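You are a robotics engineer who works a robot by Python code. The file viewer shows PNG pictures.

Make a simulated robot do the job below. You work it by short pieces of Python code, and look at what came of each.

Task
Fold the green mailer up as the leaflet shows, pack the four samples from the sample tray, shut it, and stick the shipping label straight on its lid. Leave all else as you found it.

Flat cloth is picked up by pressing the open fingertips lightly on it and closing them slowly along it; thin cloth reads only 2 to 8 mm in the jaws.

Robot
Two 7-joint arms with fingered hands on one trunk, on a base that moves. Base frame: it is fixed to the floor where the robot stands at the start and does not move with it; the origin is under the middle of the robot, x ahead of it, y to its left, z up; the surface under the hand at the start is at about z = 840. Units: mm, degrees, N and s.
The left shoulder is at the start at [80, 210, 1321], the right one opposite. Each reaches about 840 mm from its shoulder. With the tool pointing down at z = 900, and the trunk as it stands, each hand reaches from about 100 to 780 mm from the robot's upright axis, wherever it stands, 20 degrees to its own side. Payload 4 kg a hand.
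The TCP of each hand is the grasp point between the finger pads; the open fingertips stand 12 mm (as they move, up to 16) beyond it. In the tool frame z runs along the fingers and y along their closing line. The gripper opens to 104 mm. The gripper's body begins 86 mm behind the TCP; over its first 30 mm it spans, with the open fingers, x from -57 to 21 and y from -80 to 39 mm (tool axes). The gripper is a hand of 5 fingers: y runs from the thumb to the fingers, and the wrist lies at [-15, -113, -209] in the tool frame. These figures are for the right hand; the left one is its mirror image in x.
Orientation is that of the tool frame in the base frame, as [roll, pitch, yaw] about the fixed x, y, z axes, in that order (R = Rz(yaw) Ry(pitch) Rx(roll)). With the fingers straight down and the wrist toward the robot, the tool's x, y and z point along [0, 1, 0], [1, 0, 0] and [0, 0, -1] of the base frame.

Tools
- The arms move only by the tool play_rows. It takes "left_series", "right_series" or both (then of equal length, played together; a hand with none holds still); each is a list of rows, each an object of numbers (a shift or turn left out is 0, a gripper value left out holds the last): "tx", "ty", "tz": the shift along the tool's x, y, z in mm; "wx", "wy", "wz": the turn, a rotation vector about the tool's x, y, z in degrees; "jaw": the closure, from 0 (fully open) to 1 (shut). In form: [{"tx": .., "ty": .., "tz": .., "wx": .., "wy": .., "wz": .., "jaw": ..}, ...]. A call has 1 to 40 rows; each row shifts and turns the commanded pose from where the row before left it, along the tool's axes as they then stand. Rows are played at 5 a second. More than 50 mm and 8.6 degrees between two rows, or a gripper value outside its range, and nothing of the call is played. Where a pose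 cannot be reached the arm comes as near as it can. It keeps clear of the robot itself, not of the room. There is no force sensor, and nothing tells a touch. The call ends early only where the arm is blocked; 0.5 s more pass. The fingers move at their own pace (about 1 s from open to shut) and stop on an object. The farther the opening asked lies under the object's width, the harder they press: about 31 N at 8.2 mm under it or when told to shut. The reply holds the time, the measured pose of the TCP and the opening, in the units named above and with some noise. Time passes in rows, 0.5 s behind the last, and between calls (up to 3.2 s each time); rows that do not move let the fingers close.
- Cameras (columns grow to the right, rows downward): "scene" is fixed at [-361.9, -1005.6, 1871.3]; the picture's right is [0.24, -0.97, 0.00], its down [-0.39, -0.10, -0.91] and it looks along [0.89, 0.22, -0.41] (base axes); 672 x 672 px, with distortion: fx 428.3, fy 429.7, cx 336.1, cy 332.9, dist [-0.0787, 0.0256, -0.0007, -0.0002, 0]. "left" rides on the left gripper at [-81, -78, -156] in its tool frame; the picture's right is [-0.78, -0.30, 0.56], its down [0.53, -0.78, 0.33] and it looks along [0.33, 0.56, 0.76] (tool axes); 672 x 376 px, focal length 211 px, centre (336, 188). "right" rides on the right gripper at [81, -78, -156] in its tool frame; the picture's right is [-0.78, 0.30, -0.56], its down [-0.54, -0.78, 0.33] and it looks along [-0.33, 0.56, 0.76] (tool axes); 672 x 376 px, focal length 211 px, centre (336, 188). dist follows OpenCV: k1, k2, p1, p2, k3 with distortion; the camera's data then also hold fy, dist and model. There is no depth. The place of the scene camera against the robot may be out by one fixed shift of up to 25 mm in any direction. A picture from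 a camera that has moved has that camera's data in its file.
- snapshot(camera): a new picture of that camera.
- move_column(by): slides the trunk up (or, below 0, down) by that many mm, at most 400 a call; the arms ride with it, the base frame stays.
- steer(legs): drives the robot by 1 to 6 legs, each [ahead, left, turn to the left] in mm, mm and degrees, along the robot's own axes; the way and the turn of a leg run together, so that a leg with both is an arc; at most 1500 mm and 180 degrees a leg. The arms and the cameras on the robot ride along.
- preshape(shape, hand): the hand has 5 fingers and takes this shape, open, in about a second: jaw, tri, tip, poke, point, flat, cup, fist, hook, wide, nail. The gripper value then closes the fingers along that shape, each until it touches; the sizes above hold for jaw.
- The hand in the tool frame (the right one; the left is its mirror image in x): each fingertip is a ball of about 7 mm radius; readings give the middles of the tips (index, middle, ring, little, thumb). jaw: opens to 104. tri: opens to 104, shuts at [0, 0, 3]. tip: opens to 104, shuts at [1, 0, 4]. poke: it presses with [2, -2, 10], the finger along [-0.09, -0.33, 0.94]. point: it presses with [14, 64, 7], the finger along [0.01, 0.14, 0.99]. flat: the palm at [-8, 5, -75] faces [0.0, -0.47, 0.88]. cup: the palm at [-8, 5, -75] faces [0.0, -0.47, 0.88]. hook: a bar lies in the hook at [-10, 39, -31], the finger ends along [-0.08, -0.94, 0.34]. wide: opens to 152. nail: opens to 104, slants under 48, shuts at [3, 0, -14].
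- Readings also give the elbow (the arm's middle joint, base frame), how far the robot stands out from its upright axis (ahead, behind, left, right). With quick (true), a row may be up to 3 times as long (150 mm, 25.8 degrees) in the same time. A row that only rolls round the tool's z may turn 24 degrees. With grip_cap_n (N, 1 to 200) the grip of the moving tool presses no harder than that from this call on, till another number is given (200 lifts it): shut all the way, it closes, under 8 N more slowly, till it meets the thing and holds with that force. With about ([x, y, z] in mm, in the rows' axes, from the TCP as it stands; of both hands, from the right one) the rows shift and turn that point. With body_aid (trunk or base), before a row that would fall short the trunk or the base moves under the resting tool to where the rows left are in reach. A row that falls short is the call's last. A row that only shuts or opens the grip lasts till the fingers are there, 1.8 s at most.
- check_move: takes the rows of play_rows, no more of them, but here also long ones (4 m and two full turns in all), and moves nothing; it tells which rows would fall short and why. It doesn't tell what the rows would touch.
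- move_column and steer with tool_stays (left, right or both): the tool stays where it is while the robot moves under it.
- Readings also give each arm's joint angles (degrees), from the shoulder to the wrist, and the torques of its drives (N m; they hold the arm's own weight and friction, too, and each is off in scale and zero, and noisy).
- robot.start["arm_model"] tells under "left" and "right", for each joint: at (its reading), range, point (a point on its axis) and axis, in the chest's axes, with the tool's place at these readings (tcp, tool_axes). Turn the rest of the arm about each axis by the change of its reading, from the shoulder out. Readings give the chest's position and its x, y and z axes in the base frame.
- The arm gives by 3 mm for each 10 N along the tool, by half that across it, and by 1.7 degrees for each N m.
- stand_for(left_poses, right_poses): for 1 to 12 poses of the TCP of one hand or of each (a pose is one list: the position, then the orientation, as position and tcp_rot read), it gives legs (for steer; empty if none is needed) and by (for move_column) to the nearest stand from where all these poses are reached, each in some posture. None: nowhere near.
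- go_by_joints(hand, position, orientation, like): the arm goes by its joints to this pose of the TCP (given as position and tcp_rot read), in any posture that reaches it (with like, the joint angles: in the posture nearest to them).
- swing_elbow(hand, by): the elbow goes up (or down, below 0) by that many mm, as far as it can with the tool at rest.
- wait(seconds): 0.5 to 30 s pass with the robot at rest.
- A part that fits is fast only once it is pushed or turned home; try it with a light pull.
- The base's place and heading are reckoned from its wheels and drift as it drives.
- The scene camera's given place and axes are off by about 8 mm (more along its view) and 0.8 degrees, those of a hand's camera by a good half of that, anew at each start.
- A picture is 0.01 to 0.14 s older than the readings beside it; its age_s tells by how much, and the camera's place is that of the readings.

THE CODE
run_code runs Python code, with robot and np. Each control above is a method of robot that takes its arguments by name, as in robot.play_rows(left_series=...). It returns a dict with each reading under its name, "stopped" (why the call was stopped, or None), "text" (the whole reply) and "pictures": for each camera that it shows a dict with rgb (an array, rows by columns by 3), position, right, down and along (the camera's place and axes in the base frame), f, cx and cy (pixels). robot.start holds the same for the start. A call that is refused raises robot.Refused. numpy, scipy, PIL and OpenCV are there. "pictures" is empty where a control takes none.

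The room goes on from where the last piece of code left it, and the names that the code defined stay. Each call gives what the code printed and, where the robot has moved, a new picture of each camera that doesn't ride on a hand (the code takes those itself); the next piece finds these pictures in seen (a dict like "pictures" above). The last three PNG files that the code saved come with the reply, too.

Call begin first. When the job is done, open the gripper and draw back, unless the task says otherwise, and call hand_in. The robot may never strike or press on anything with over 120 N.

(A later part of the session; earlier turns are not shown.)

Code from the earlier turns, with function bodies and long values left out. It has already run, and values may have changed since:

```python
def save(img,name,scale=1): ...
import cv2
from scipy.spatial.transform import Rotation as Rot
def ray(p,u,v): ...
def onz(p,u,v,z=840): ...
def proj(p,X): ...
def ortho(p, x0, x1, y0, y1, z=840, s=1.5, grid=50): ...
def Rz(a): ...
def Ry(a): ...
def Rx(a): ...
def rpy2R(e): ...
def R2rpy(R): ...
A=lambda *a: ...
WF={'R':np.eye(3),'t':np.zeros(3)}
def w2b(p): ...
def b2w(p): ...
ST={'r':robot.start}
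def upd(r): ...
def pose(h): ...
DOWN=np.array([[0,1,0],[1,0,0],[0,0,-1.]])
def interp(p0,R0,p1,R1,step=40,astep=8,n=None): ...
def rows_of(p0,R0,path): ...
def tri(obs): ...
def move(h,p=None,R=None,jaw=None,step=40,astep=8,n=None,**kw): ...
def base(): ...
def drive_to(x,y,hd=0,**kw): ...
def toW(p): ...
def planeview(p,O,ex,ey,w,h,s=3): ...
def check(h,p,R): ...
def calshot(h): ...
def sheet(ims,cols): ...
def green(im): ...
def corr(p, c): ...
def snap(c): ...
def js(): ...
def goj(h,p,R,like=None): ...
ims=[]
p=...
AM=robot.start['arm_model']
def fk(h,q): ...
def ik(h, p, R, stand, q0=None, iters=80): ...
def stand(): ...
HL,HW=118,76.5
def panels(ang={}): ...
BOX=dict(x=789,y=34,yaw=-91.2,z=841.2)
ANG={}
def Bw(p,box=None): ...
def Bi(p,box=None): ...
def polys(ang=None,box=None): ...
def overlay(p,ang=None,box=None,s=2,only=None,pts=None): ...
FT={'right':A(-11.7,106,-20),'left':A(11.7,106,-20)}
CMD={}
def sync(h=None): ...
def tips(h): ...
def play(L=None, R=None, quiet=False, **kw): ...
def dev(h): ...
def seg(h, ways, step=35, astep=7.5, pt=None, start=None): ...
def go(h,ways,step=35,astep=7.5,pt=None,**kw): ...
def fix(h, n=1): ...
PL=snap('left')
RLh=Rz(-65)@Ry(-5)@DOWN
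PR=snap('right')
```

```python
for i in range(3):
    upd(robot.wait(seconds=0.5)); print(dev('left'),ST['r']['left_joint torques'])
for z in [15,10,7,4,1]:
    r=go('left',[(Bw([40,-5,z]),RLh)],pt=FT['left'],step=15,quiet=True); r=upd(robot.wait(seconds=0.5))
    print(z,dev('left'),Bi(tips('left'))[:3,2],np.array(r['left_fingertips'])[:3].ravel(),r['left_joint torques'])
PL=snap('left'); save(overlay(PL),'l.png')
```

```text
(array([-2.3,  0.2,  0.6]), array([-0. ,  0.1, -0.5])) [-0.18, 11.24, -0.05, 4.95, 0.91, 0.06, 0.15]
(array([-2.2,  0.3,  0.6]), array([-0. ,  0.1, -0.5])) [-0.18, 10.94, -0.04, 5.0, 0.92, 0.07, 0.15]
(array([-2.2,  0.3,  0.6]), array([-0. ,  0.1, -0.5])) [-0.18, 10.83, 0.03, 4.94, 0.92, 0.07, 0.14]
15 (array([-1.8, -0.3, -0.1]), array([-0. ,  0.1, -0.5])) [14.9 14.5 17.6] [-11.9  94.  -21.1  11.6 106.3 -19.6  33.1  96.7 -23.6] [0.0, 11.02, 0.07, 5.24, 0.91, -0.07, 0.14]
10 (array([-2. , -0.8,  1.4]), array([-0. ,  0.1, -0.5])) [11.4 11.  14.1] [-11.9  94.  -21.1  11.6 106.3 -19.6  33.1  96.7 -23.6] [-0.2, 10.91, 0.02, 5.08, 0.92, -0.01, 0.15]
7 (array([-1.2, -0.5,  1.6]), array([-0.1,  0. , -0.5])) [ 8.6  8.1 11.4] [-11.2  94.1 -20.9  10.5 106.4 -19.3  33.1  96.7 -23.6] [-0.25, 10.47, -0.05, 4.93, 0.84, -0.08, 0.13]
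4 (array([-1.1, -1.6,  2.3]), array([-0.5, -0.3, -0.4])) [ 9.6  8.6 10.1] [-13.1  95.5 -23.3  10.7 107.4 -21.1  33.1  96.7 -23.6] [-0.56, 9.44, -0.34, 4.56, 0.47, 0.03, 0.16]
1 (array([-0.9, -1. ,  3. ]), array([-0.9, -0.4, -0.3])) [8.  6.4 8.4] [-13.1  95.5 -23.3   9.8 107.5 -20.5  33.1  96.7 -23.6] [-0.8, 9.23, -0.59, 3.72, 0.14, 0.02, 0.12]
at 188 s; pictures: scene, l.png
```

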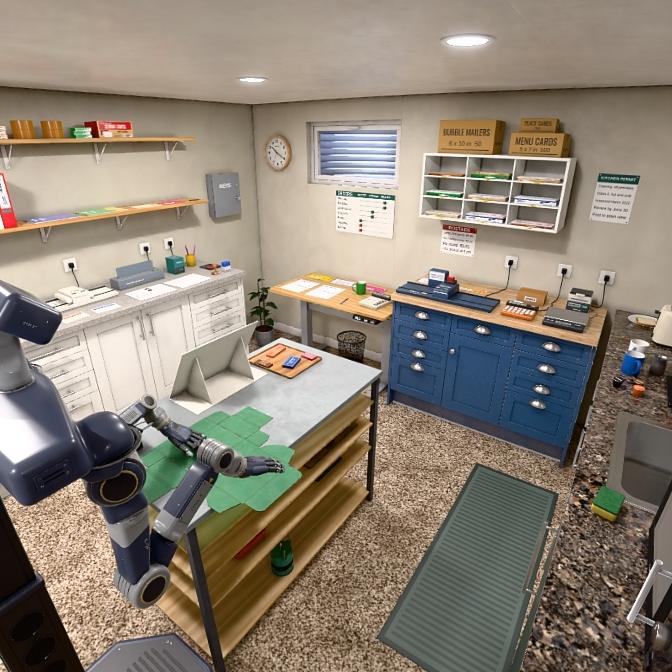

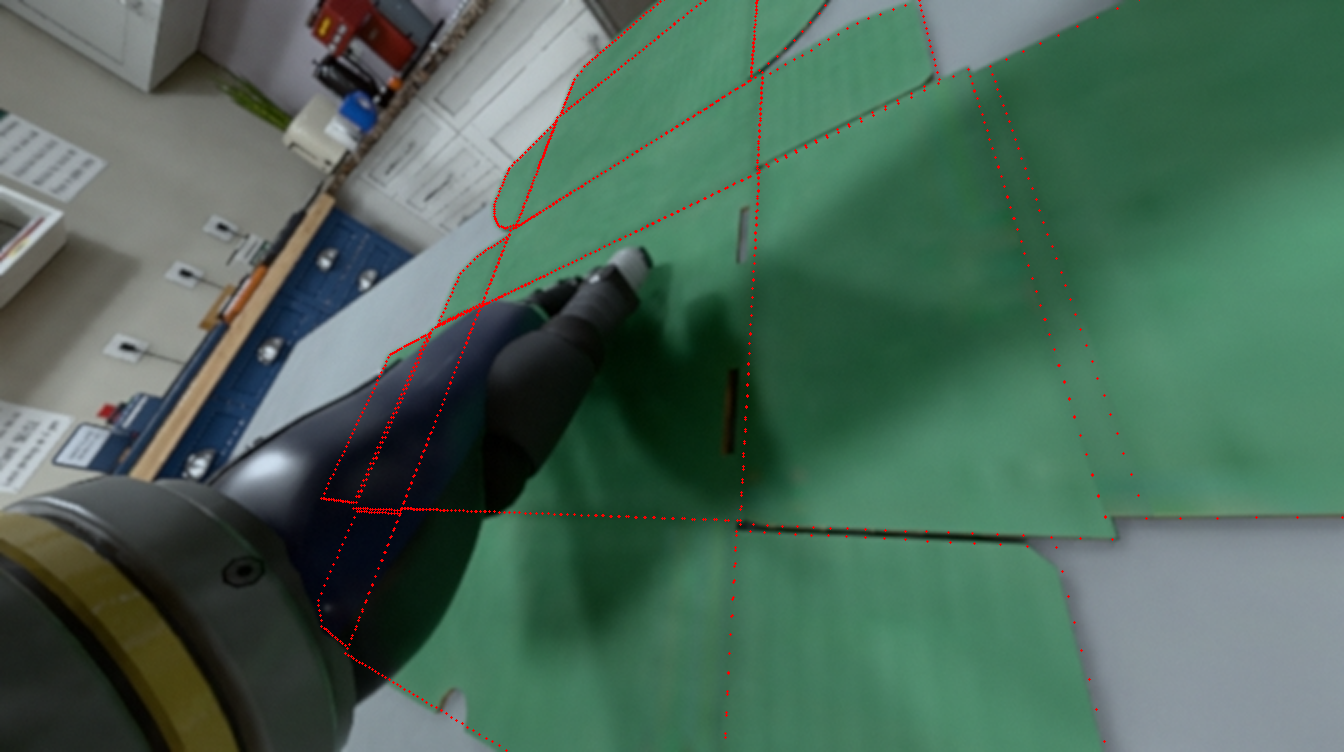

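```python
SH={'flat':[[11.7,95.5,-23],[-11.7,106,-20],[-33.5,97.5,-24],[-54.6,76.5,-36.2],[40.7,55.6,-47.2]],
'point':[[13.5,63.2,0.3],[-10.5,-7,-57.2],[-24.7,-9.6,-61.9],[-37.3,-11,-67.5],[17.5,30.7,-26.1]],
'poke':[[2,1.2,3.1],[-9,-4.4,-46.8],[-25,-7.1,-55],[-36.6,-8.6,-62.6],[6.2,-2.7,-42]],
'jaw':[[6,59,3],[-11,59,4],[-28,60,0],[-43,57,-19],[0,-60,2]],'jaw1':[[6,7,4],[-11,7,4],[-27,8,0],[-42,10,-12],[0,-8,3]],
'tip':[[0,58,2],[-9,-4.5,-46.6],[-25.4,-7.5,-56.2],[-37,-7.4,-62],[0.5,-58.5,1.8]],'tip1':[[1,7,4],[-9,-4.5,-46.6],[-25.4,-7.5,-56.2],[-37,-7.4,-62],[1,-7,4]],
'tri':[[8,57,3.6],[-8.8,58.8,4.3],[-25.4,-7.5,-56.2],[-37,-7.4,-62],[0,-58.7,2]],'tri1':[[8,7,3],[-8.8,7,4],[-25.4,-7.5,-56.2],[-37,-7.4,-62],[0,-7,3]]}
def shtips(s,j=0):
    t=np.array(SH[s],float)
    return t+(np.array(SH[s+'1'])-t)*j if s+'1' in SH else t
MCP=np.array([[7,35.5,-77],[-11,37,-76],[-28,32,-79],[-44,21,-85],[2,-24,-95.]])
LEN=np.array([[48,25,11],[50,27,13],[49,26,12],[43,23,11],[49,36,19.]])
def chain(i,tip):
    d=tip-MCP[i]; D=np.linalg.norm(d); u=d/D
    n=np.cross(u,A(1,0,0)) if i<4 else -np.cross(u,A(1,0,0)); n/=np.linalg.norm(n)
    L=LEN[i]*max(1,D/LEN[i].sum()); bs=np.radians(np.arange(0,110,1.5)); k=0.75 if i<4 else 1.2
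    Z=L[0]+L[1]*np.exp(-1j*bs)+L[2]*np.exp(-1j*bs*(1+k)); b=bs[np.argmin(abs(abs(Z)-D))]
    c=np.cumsum([0,L[0],L[1]*np.exp(-1j*b),L[2]*np.exp(-1j*b*(1+k))]); c=c*np.exp(-1j*np.angle(c[-1]))
    return MCP[i]+np.outer(c.real,u)+np.outer(c.imag,n)
def spheres(h,t):
    # t: right-hand convention tips -> (points, radii, names) in the tool frame
    P=[];Rr=[];N=[]
    def cap(a,b,r0,r1,n):
        k=max(2,int(np.linalg.norm(np.subtract(b,a))/5)+1)
        for s in np.linspace(0,1,k): P.append(np.array(a)+s*np.subtract(b,a));Rr.append(r0+s*(r1-r0));N.append(n)
    for i,n in enumerate(['index','middle','ring','little','thumb']):
        c=chain(i,np.array(t[i],float)); r=[9,9,8,7] if i<4 else[15,12,8.5,7.5]
        for k in range(3): cap(c[k],c[k+1],r[k],r[k+1],n+str(k))
        if i<4: cap(c[0]+A(0,-8,-4),A(-15+(c[0][0]+18)*0.7,-38,-120),13,15,'palm')
    cap(A(-15,-50,-127),A(-15,-113,-209),33,42,'wrist'); cap(A(30,-78,-160),A(81,-82,-162),15,24,'cam')
    P=np.array(P)
    if h=='left': P[:,0]*=-1
    return P,np.array(Rr),N
def curtips(h):
    t=np.array(ST['r'][h+'_fingertips'],float)
    if h=='left': t[:,0]*=-1
    return t
TABLE=dict(x0=512,y0=-199,yaw=-1.0,z=840)
def polydist(Q,P):
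    n=np.cross(P[1]-P[0],P[2]-P[1]);n/=np.linalg.norm(n); h=(Q-P[0])@n
    ins=np.ones(len(Q),bool); de=np.full(len(Q),1e9)
    for a,b in zip(P,np.roll(P,-1,0)):
        e=b-a; ins&=(np.cross(e,Q-a)@n>=0); s=np.clip((Q-a)@e/(e@e),0,1); de=np.minimum(de,np.linalg.norm(Q-a-s[:,None]*e,axis=1))
    return np.where(ins,np.abs(h),de)
def boxdist(Q,lo,hi): 
    d=np.maximum(np.array(lo)-Q,Q-np.array(hi)); return np.linalg.norm(np.maximum(d,0),axis=1)+np.minimum(d.max(1),0)
def clear(h,p,R,t,ang=None,box=None,lim=12,other=None):
    P,r,N=spheres(h,t); Q=P@R.T+p; out={}
    def add(k,d):
        i=d.argmin()
        if d[i]<lim: out[k]=(N[i],round(float(d[i])))
    for k,Pl in polys(ang,box).items(): add(k,polydist(Q,Pl)-r-1)
    Qt=(Q-A(TABLE['x0'],TABLE['y0'],0))@Rz(TABLE['yaw'])
    add('TABLE',boxdist(Qt,(0,0,0),(1180,655,TABLE['z']))-r)
    add('BLOCK',boxdist(Qt,(15,425,0),(160,610,925))-r-15); add('LEAF',boxdist(Qt,(370,420,0),(830,620,1130))-r-15)
    if other is not None:
        oh='left' if h=='right' else 'right'; P2,r2,_=spheres(oh,other[2]); Q2=P2@other[1].T+other[0]
        add('OTHER',(np.linalg.norm(Q[:,None]-Q2[None],axis=2)-r2[None]).min(1)-r-15)
    return out
def me(h): return (*pose(h),curtips(h))
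go('left',[(Bw([40,-5,-7]),RLh)],pt=FT['left'],step=15); print(ST['r']['left_joint torques'],Bi(tips('left')))
RRh=Rz(70)@Ry(-15)@DOWN
def backpt(a,r_,off=10,Y=-25):
    a=np.radians(a); return Bw([HW+r_*np.cos(a)+off*np.sin(a),Y,r_*np.sin(a)-off*np.cos(a)])
for a,r_,off in[(0,330,35),(0,270,35),(10,270,20),(30,270,12),(60,260,9),(60,150,9),(90,65,8),(120,65,8)]:
    tp=backpt(a,r_,off); q,e,m,el=ik('right',tp-RRh@FT['right'],RRh,stand())
    print(a,r_,clear('right',tp-RRh@FT['right'],RRh,shtips('flat'),dict(back=a),other=me('left')),round(e),round(m),el)
for a in(100,110,120,130,140): print(a,{k:v for k,v in clear('left',*me('left'),dict(back=a)).items()})
```

```text
left err (array([-0.6, -1. ,  6.1]), array([-1.4, -1. , -0.3]))
[-1.1, 6.93, -0.82, 2.96, -0.54, 0.15, 0.12] [[ 43.  -31.7  10.3]
 [ 43.2  -5.6   6. ]
 [ 24.2   8.8   7.5]
 [ -8.   17.4  14.1]
 [ 16.9 -76.7  22.8]]
0 330 {} 0 18 [ 436.  -479.7 1061.6]
0 270 {'tuck': ('index0', -1)} 0 33 [ 407.7 -458.3 1038.2]
10 270 {'tuck': ('index0', -8)} 0 34 [ 384.9 -473.5 1035.6]
30 270 {'tuck': ('index1', -4)} 0 31 [ 376.1 -496.7 1043.7]
60 260 {'tuck': ('middle2', 1)} 0 38 [ 412.  -516.5 1069.8]
60 150 {'lid': ('middle2', 1)} 0 43 [ 389.4 -438.3 1024.9]
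90 65 {'back': ('middle2', 0), 'lid': ('middle2', 8)} 0 55 [ 392.3 -394.7 1017.4]
120 65 {'back': ('middle2', 0), 'lid': ('middle2', 8), 'OTHER': ('middle2', 7)} 0 59 [ 401.2 -382.7 1019.4]
100 {'base': ('middle2', -2), 'TABLE': ('middle2', 0), 'BLOCK': ('wrist', 12)}
110 {'base': ('middle2', -2), 'TABLE': ('middle2', 0), 'BLOCK': ('wrist', 12)}
120 {'base': ('middle2', -2), 'TABLE': ('middle2', 0), 'BLOCK': ('wrist', 12)}
130 {'base': ('middle2', -2), 'back': ('index0', 6), 'lid': ('index0', 12), 'TABLE': ('middle2', 0), 'BLOCK': ('wrist', 12)}
140 {'base': ('middle2', -2), 'back': ('index0', -5), 'lid': ('index0', 0), 'tuck': ('wrist', -5), 'dustR': ('cam', 1), 'TABLE': ('middle2', 0), 'BLOCK': ('wrist', 12)}
at 188 s; pictures: scene
```

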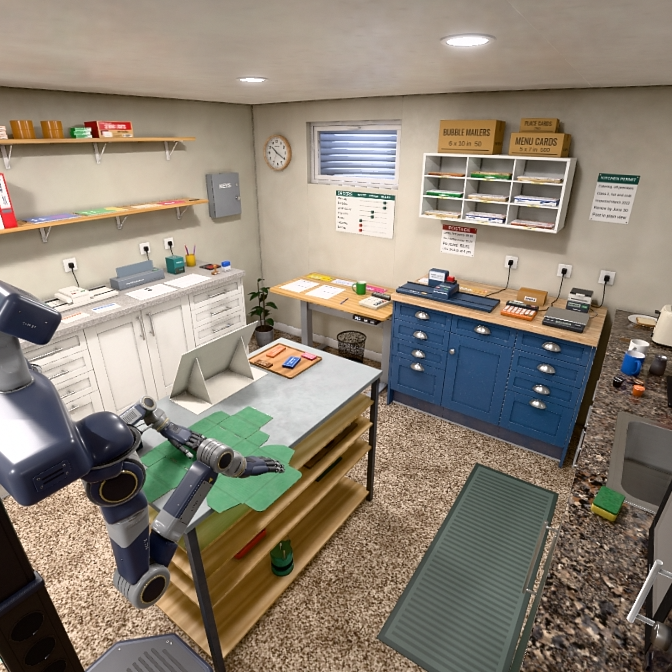

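```python
RRh=Rz(75)@Ry(-22)@DOWN
go('right',[(backpt(0,350,-120),RRh),(backpt(0,350,40),RRh),(backpt(0,268,40),RRh)],pt=FT['right']); js()
go('right',[(backpt(a,268,o),RRh) for a,o in[(2,25),(6,18),(12,15),(18,13),(24,12),(30,11)]],pt=FT['right'],step=15)
PL=snap('left');PR=snap('right'); print(dev('left'),ST['r']['left_joint torques'])
save(overlay(PL,dict(back=30)),'l.png');save(overlay(PR,dict(back=30)),'r.png')
```

```text
right err (array([ -4.6, -85.8,  54.2]), array([ 0.1, -0.2,  0.1]))
L [15.3, 26.1, 11.4, 57.9, 39.7, -85.3, -95.2] [ 412.    85.9 1019.4] R [37.9, 53.4, -6.2, 2.1, 58.4, -89.0, -130.8] [ 479.9 -502.3 1103.2] chest z 1299.0
  right err (array([ -3.4, -83.5,  55.4]), array([ 0.1, -0.2,  0.1]))
(array([ 0.9, -4.7,  8.9]), array([-1.9, -1.5, -0.6])) [0.79, 4.82, -0.66, 1.8, -2.31, 0.25, 0.09]
at 196 s; pictures: scene, l.png, r.png
```

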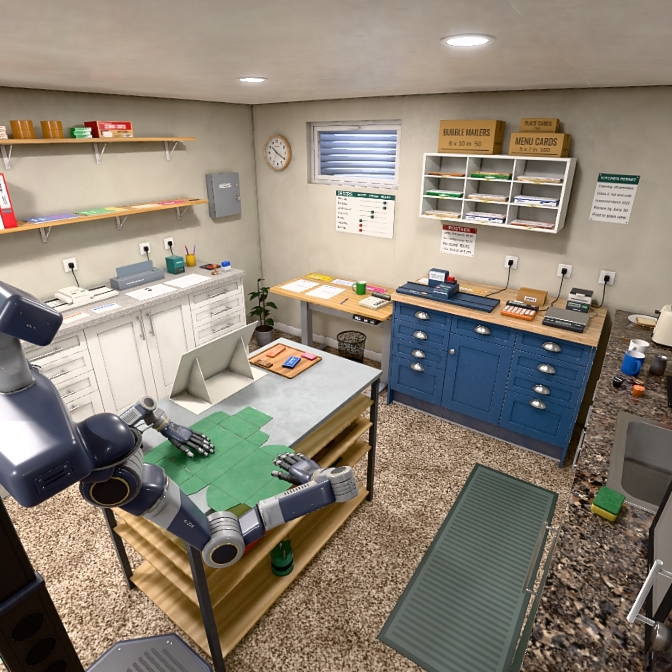

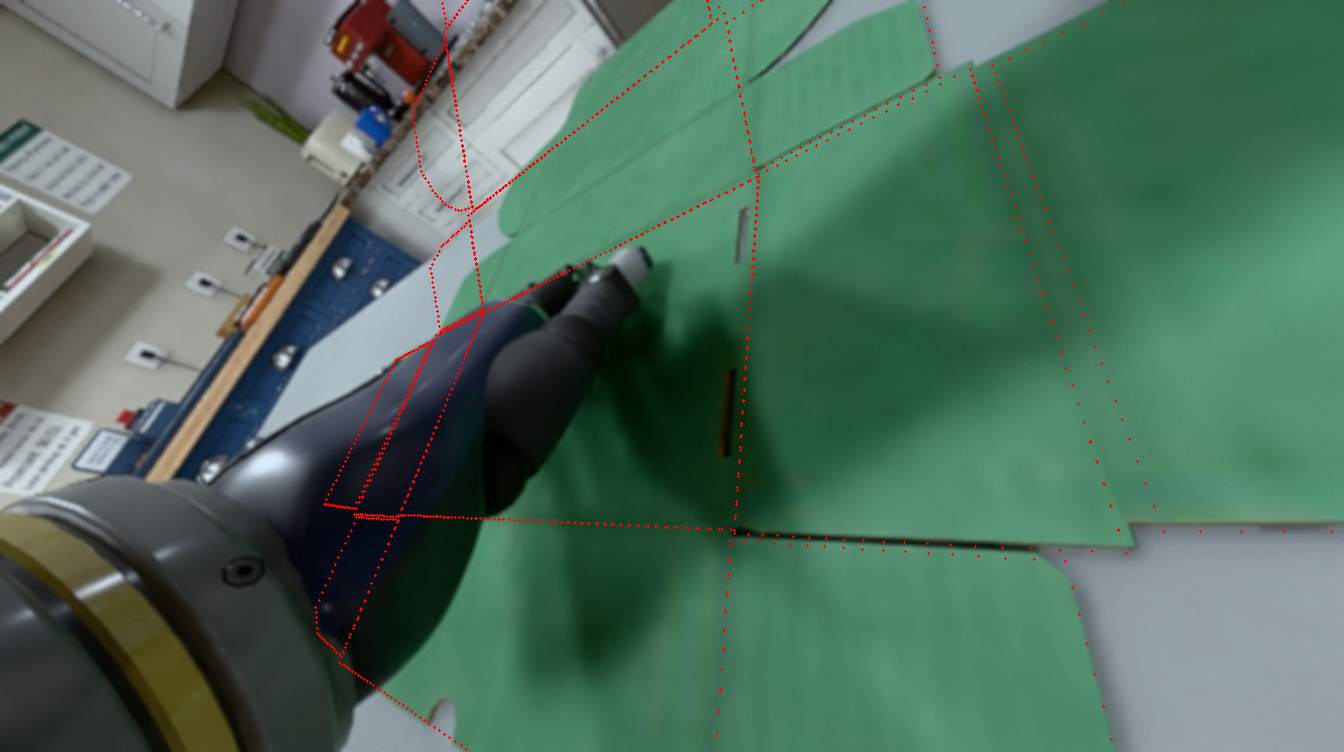

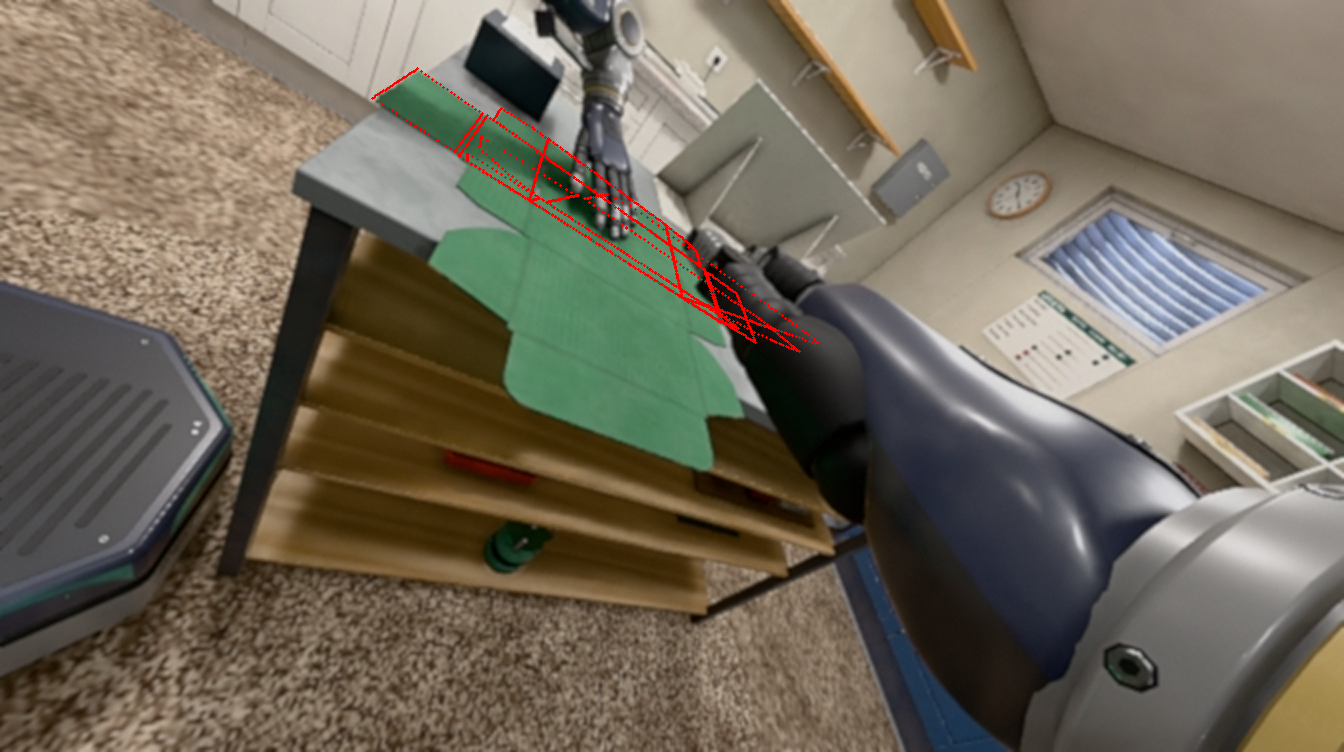

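```python
sync('right')
go('left',[(Bw([40,-5,50]),RLh)],pt=FT['left'])
go('right',[(backpt(0,250,-160),Rz(50)@Ry(-15)@DOWN)],pt=FT['right'])
r=robot.check_move(right_series=rows_of(*CMD['right'],seg('right',[(CMD['right'][0]+A(0,-300,-100),None)]))); print({k:v for k,v in r.items() if k!='pictures'})
r=robot.check_move(right_series=rows_of(*CMD['right'],seg('right',[(CMD['right'][0]+A(0,0,30),None)]))); print({k:v for k,v in r.items() if k!='pictures'})
```

```text
left err (array([-0.7, -1.2,  1.9]), array([ 0. , -0.1, -0.4]))
  right err (array([-0.1,  0.3,  0.9]), array([ 0.1,  0.1, -0.2]))
{'stopped': None, 'text': 'every row is in reach\nright fingertips at the last pose, as now bent (base frame): [[474.0, -809.0, 902.0], [495.0, -823.0, 900.0], [496.0, -847.0, 902.0], [487.0, -877.0, 909.0], [422.0, -803.0, 914.0]]', 'every row is in reach': '', 'right fingertips at the last pose, as now bent (base frame)': [[474.0, -809.0, 902.0], [495.0, -823.0, 900.0], [496.0, -847.0, 902.0], [487.0, -877.0, 909.0], [422.0, -803.0, 914.0]]}
{'stopped': None, 'text': 'every row is in reach\nright fingertips at the last pose, as now bent (base frame): [[583.0, -528.0, 1031.0], [604.0, -542.0, 1028.0], [605.0, -566.0, 1031.0], [596.0, -597.0, 1037.0], [531.0, -523.0, 1043.0]]', 'every row is in reach': '', 'right fingertips at the last pose, as now bent (base frame)': [[583.0, -528.0, 1031.0], [604.0, -542.0, 1028.0], [605.0, -566.0, 1031.0], [596.0, -597.0, 1037.0], [531.0, -523.0, 1043.0]]}
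at 199 s; pictures: scene
```

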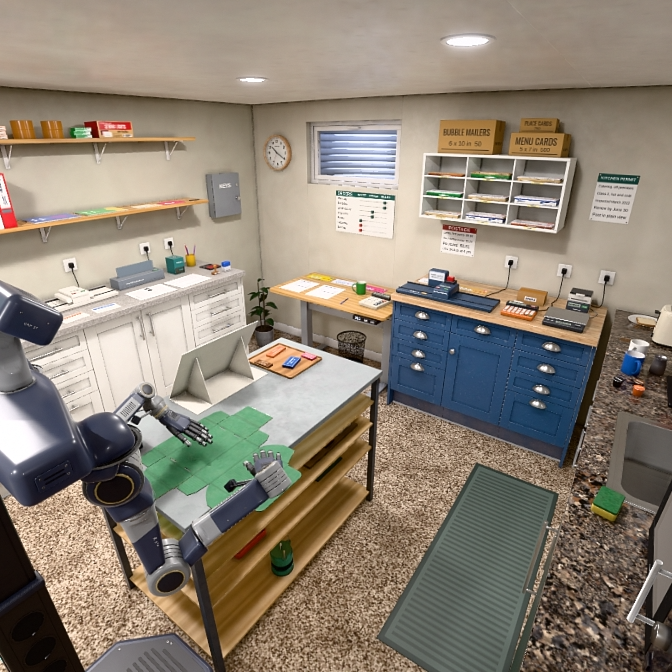

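```python
class Halt(Exception): pass
LOG={'left':[],'right':[]}
def play(L=None,R=None,quiet=False,tol=18,**kw):
    n=max(len(L or[]),len(R or[])); ser={}
    for h,P in(('left',L),('right',R)):
        if P:
            P=list(P)+[P[-1]]*(n-len(P)); ser[h]=(P,rows_of(*CMD[h],P))
    for i in range(0,n,40):
        a={h+'_series':v[1][i:i+40] for h,v in ser.items()}
        c=robot.check_move(**a)
        if 'every row is in reach' not in c['text'] or 'short' in c['text']: raise Halt(c['text'][:700])
        r=upd(robot.play_rows(**a,**kw))
        for h,v in ser.items(): w=v[0][min(n,i+40)-1]; CMD[h]=(np.array(w[0],float),w[1])
        bad=[h for h in ser if np.linalg.norm(dev(h)[0])>tol]
        if r['stopped'] or bad:
            print([dev(h) for h in ser]); [sync(h) for h in ser]; raise Halt(r['text'][:400])
    if not quiet:
        for h in ser: print(' ',h,'err',*dev(h))
    return r
go('left',[(Bw([20,-10,130]),RLh)],pt=FT['left'])
drive_to(225,-200,0); upd(robot.move_column(by=-60)); sync(); js()
go('left',[(Bw([40,-5,30]),RLh)],pt=FT['left']);fix('left')
go('left',[(Bw([40,-5,-6]),RLh)],pt=FT['left'],step=15); print(ST['r']['left_joint torques'])
RRh=Rz(70)@Ry(-22)@DOWN
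go('right',[(backpt(0,325,-100),RRh),(backpt(0,325,40),RRh),(backpt(0,268,40),RRh)],pt=FT['right']); js()
go('right',[(backpt(a,268,o),RRh) for a,o in[(2,25),(6,18),(12,15),(18,13),(24,12),(30,11)]],pt=FT['right'],step=15)
PL=snap('left');PR=snap('right'); print(dev('left'),ST['r']['left_joint torques'])
save(overlay(PL,dict(back=30)),'l.png');save(overlay(PR,dict(back=30)),'r.png')
```

```text
left err [-0.6 -3.1  0.1] [ 0.1  0.  -0.3]
base [ 222.1 -198.3    0. ]
L [16.8, 31.3, 10.6, 77.1, 38.1, -105.1, -80.1] [436.2  49.8 970.1] R [27.5, 13.0, -3.6, 98.3, 49.9, -90.8, -63.5] [ 344.2 -432.1  940.5] chest z 1237.1
  left err [-0.7  1.  -0.9] [-0.  -0.  -0.2]
  left fixed (array([-0.6, -1.5,  0.6]), array([-0. ,  0.1,  0.1]))
  left err [ 2.1 -1.8  3.8] [-1.3 -1.   0.2]
[-0.99, 8.06, -1.01, 2.21, -0.7, 0.19, 0.12]
  right err [ 0.8 -2.2 -0.1] [0.1 0.1 0.1]
L [20.9, 30.1, 11.5, 63.8, 38.8, -96.3, -92.5] [430.4  53.9 969.6] R [25.9, 23.8, -3.1, 50.6, 60.6, -84.9, -105.1] [ 394.5 -455.4  953.8] chest z 1238.5
  right err [ 0.2 -1.1 -0.6] [-0.2  0.1  0. ]
(array([ 3. , -4.6,  7.6]), array([-1.9, -1.6,  0.1])) [0.94, 5.88, -0.7, 1.91, -2.23, 0.24, 0.09]
at 212 s; pictures: scene, l.png, r.png
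```

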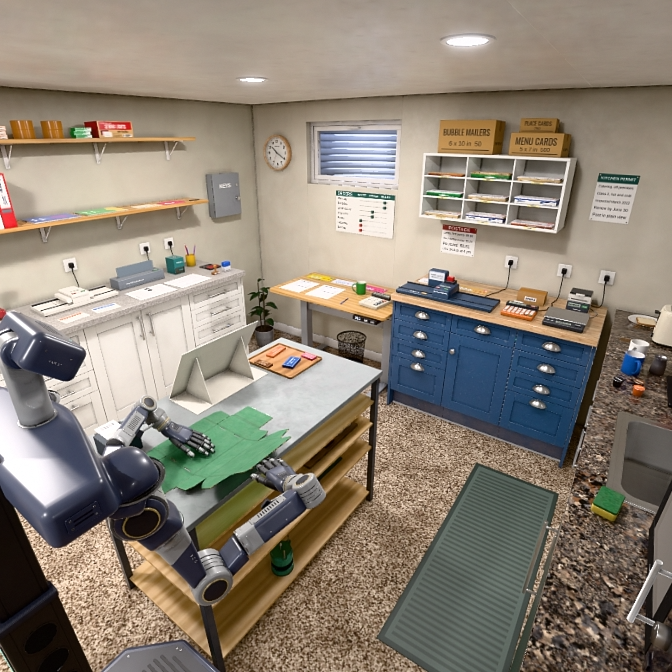

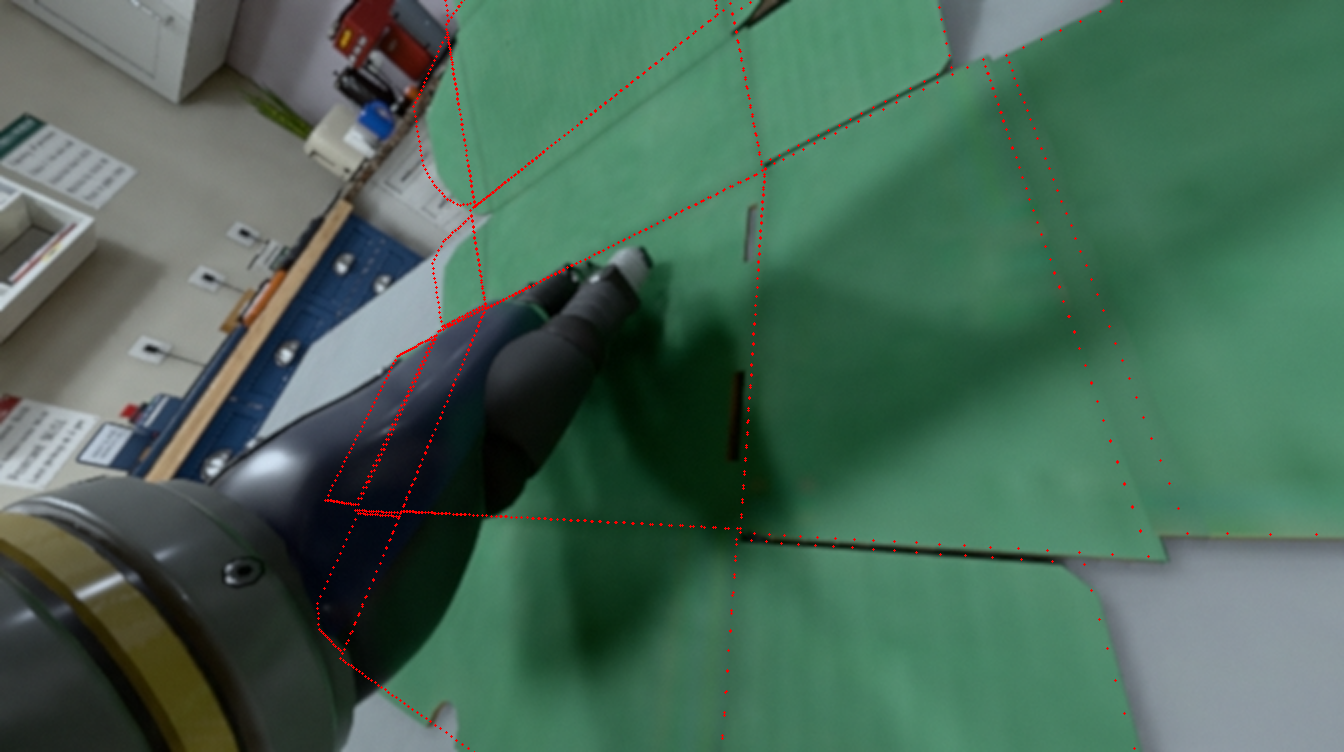

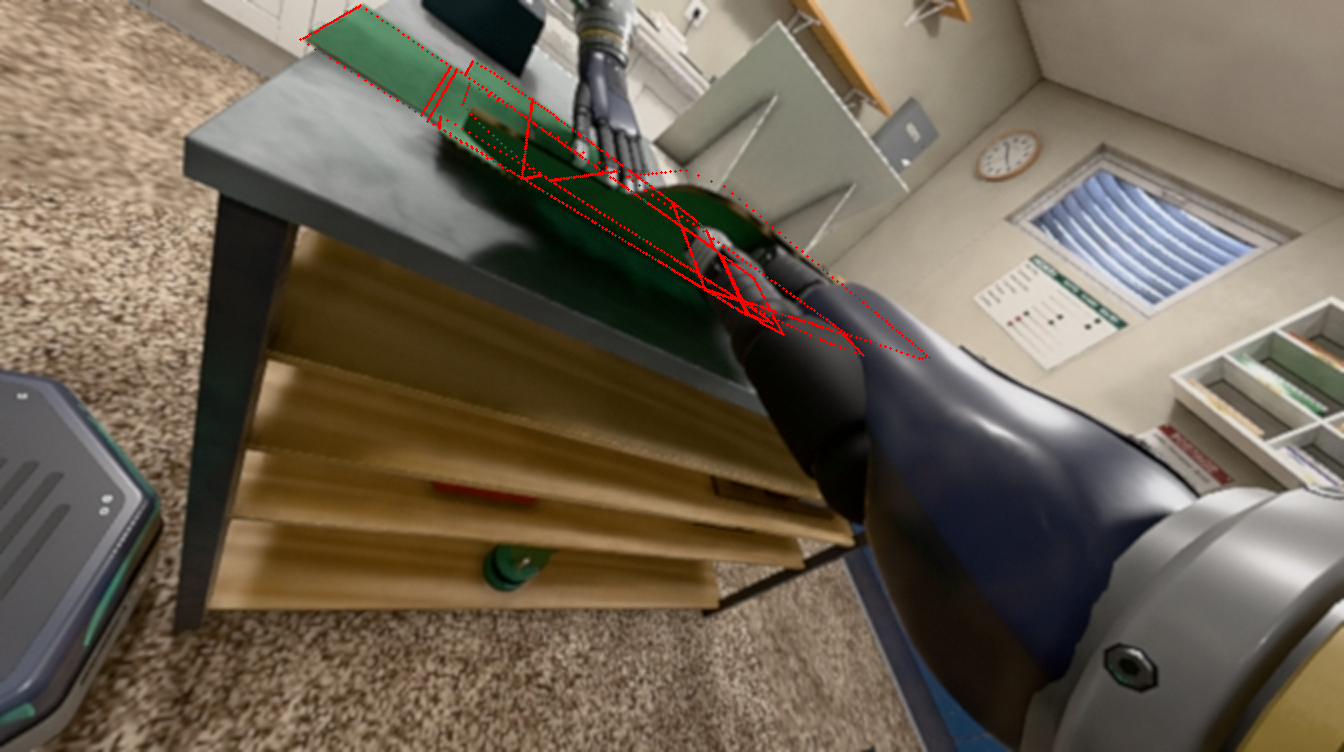

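```python
path=[(38,265),(46,258),(54,240),(62,210),(70,170),(77,130),(83,95),(88,66)]
for a,r_ in path: 
    tp=backpt(a,r_,9); print(a,clear('right',tp-RRh@FT['right'],RRh,shtips('flat'),dict(back=a)))
go('right',[(backpt(a,r_,9),RRh) for a,r_ in path],pt=FT['right'],step=15)
PL=snap('left');PR=snap('right'); print(dev('left'),ST['r']['left_joint torques'],Bi(tips('right')))
save(overlay(PL,dict(back=88)),'l.png');save(overlay(PR,dict(back=88)),'r.png')
```

```text
38 {'tuck': ('index1', 0)}
46 {'tuck': ('middle2', 1)}
54 {'lid': ('middle2', 7), 'tuck': ('middle2', 1)}
62 {'lid': ('middle2', 1), 'tuck': ('index1', 7)}
70 {'lid': ('middle2', 1)}
77 {'lid': ('middle2', 1)}
83 {'back': ('middle2', 10), 'lid': ('middle2', 1)}
88 {'back': ('middle2', 1), 'lid': ('middle2', 8)}
  right err [1.7 0.  1.2] [ 0.8 -0.3 -0.1]
(array([ 3.3, -4.1,  8. ]), array([-2.1, -1.6,  0.1])) [0.69, 5.79, -0.86, 1.57, -2.26, 0.21, 0.11] [[ 91.1 -47.9  69.5]
 [ 89.3 -23.3  65.7]
 [105.1  -6.3  67.6]
 [134.7   7.1  71.4]
 [123.7 -90.9  73.8]]
at 217 s; pictures: scene, l.png, r.png
```

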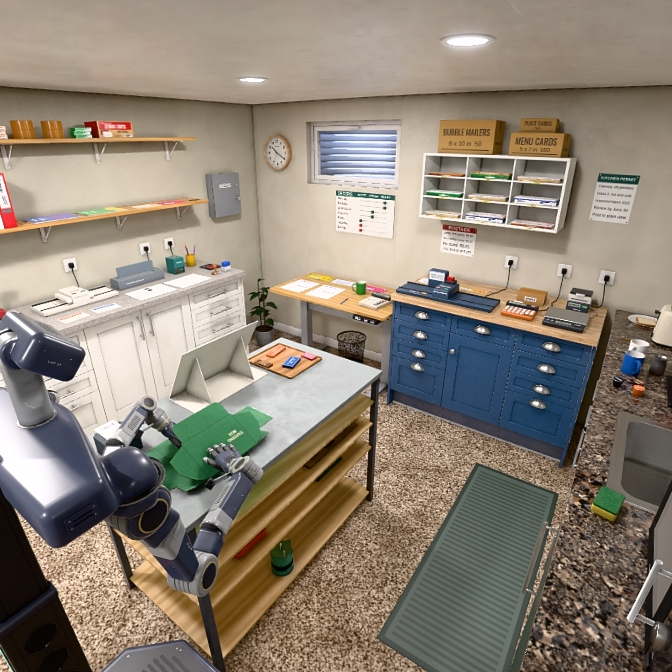

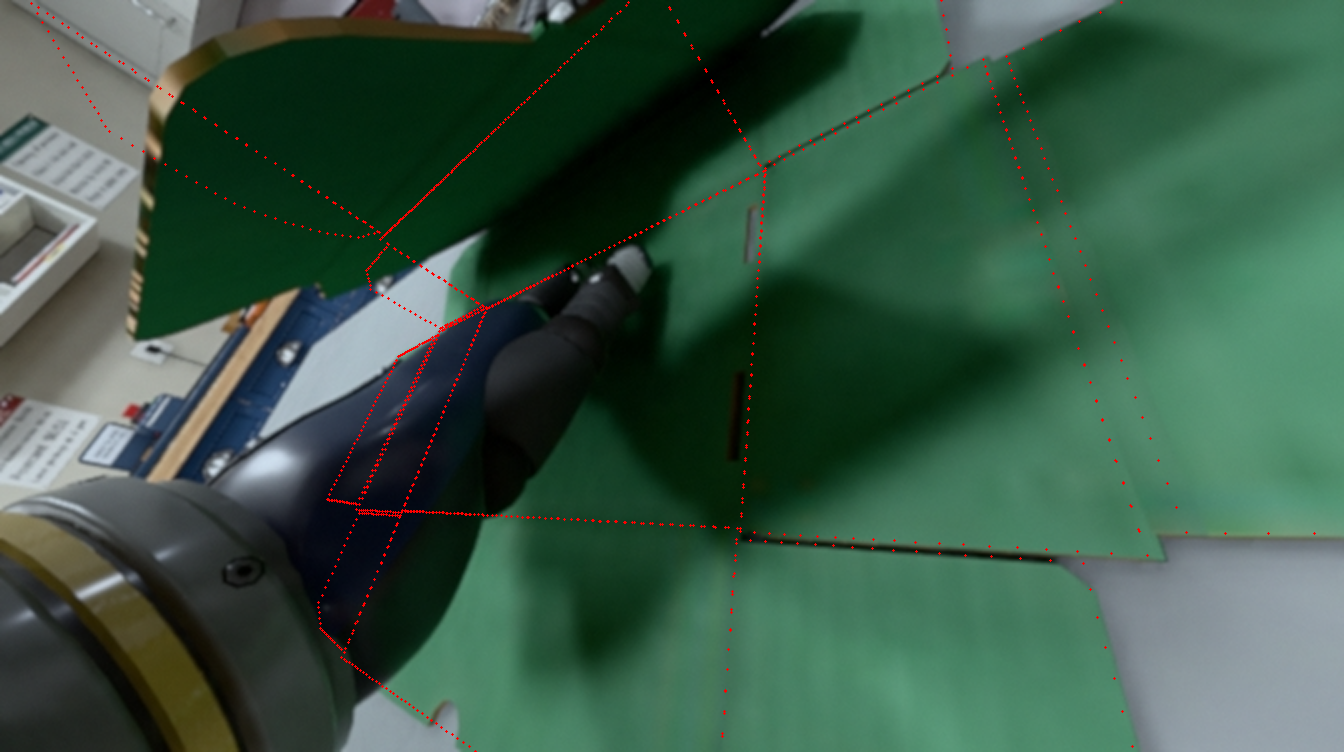

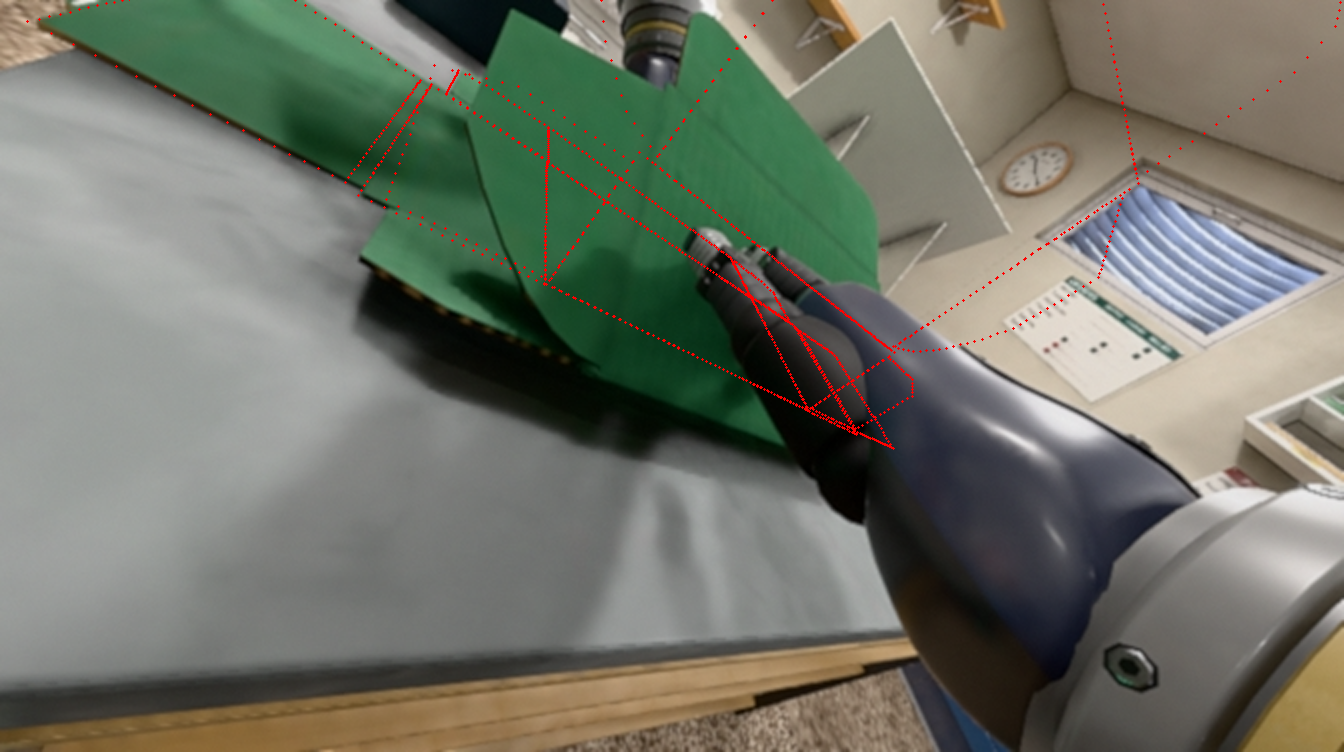

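```python
PRa=PR;PLa=PL
go('right',[(Bw([170,-25,110]),RRh),(Bw([300,-25,110]),RRh)],pt=FT['right'],step=20)
upd(robot.wait(seconds=1))
PL=snap('left');PR=snap('right')
save(overlay(PRa,dict(back=12,lid=128)),'ra.png');save(overlay(PL,dict(back=5,lid=90)),'l.png');save(overlay(PR,dict(back=5,lid=90)),'r.png')
```

```text
right err [ 1.2 -0.3 -0.2] [ 0.1  0.1 -0. ]
at 222 s; pictures: scene, ra.png, l.png, r.png
```

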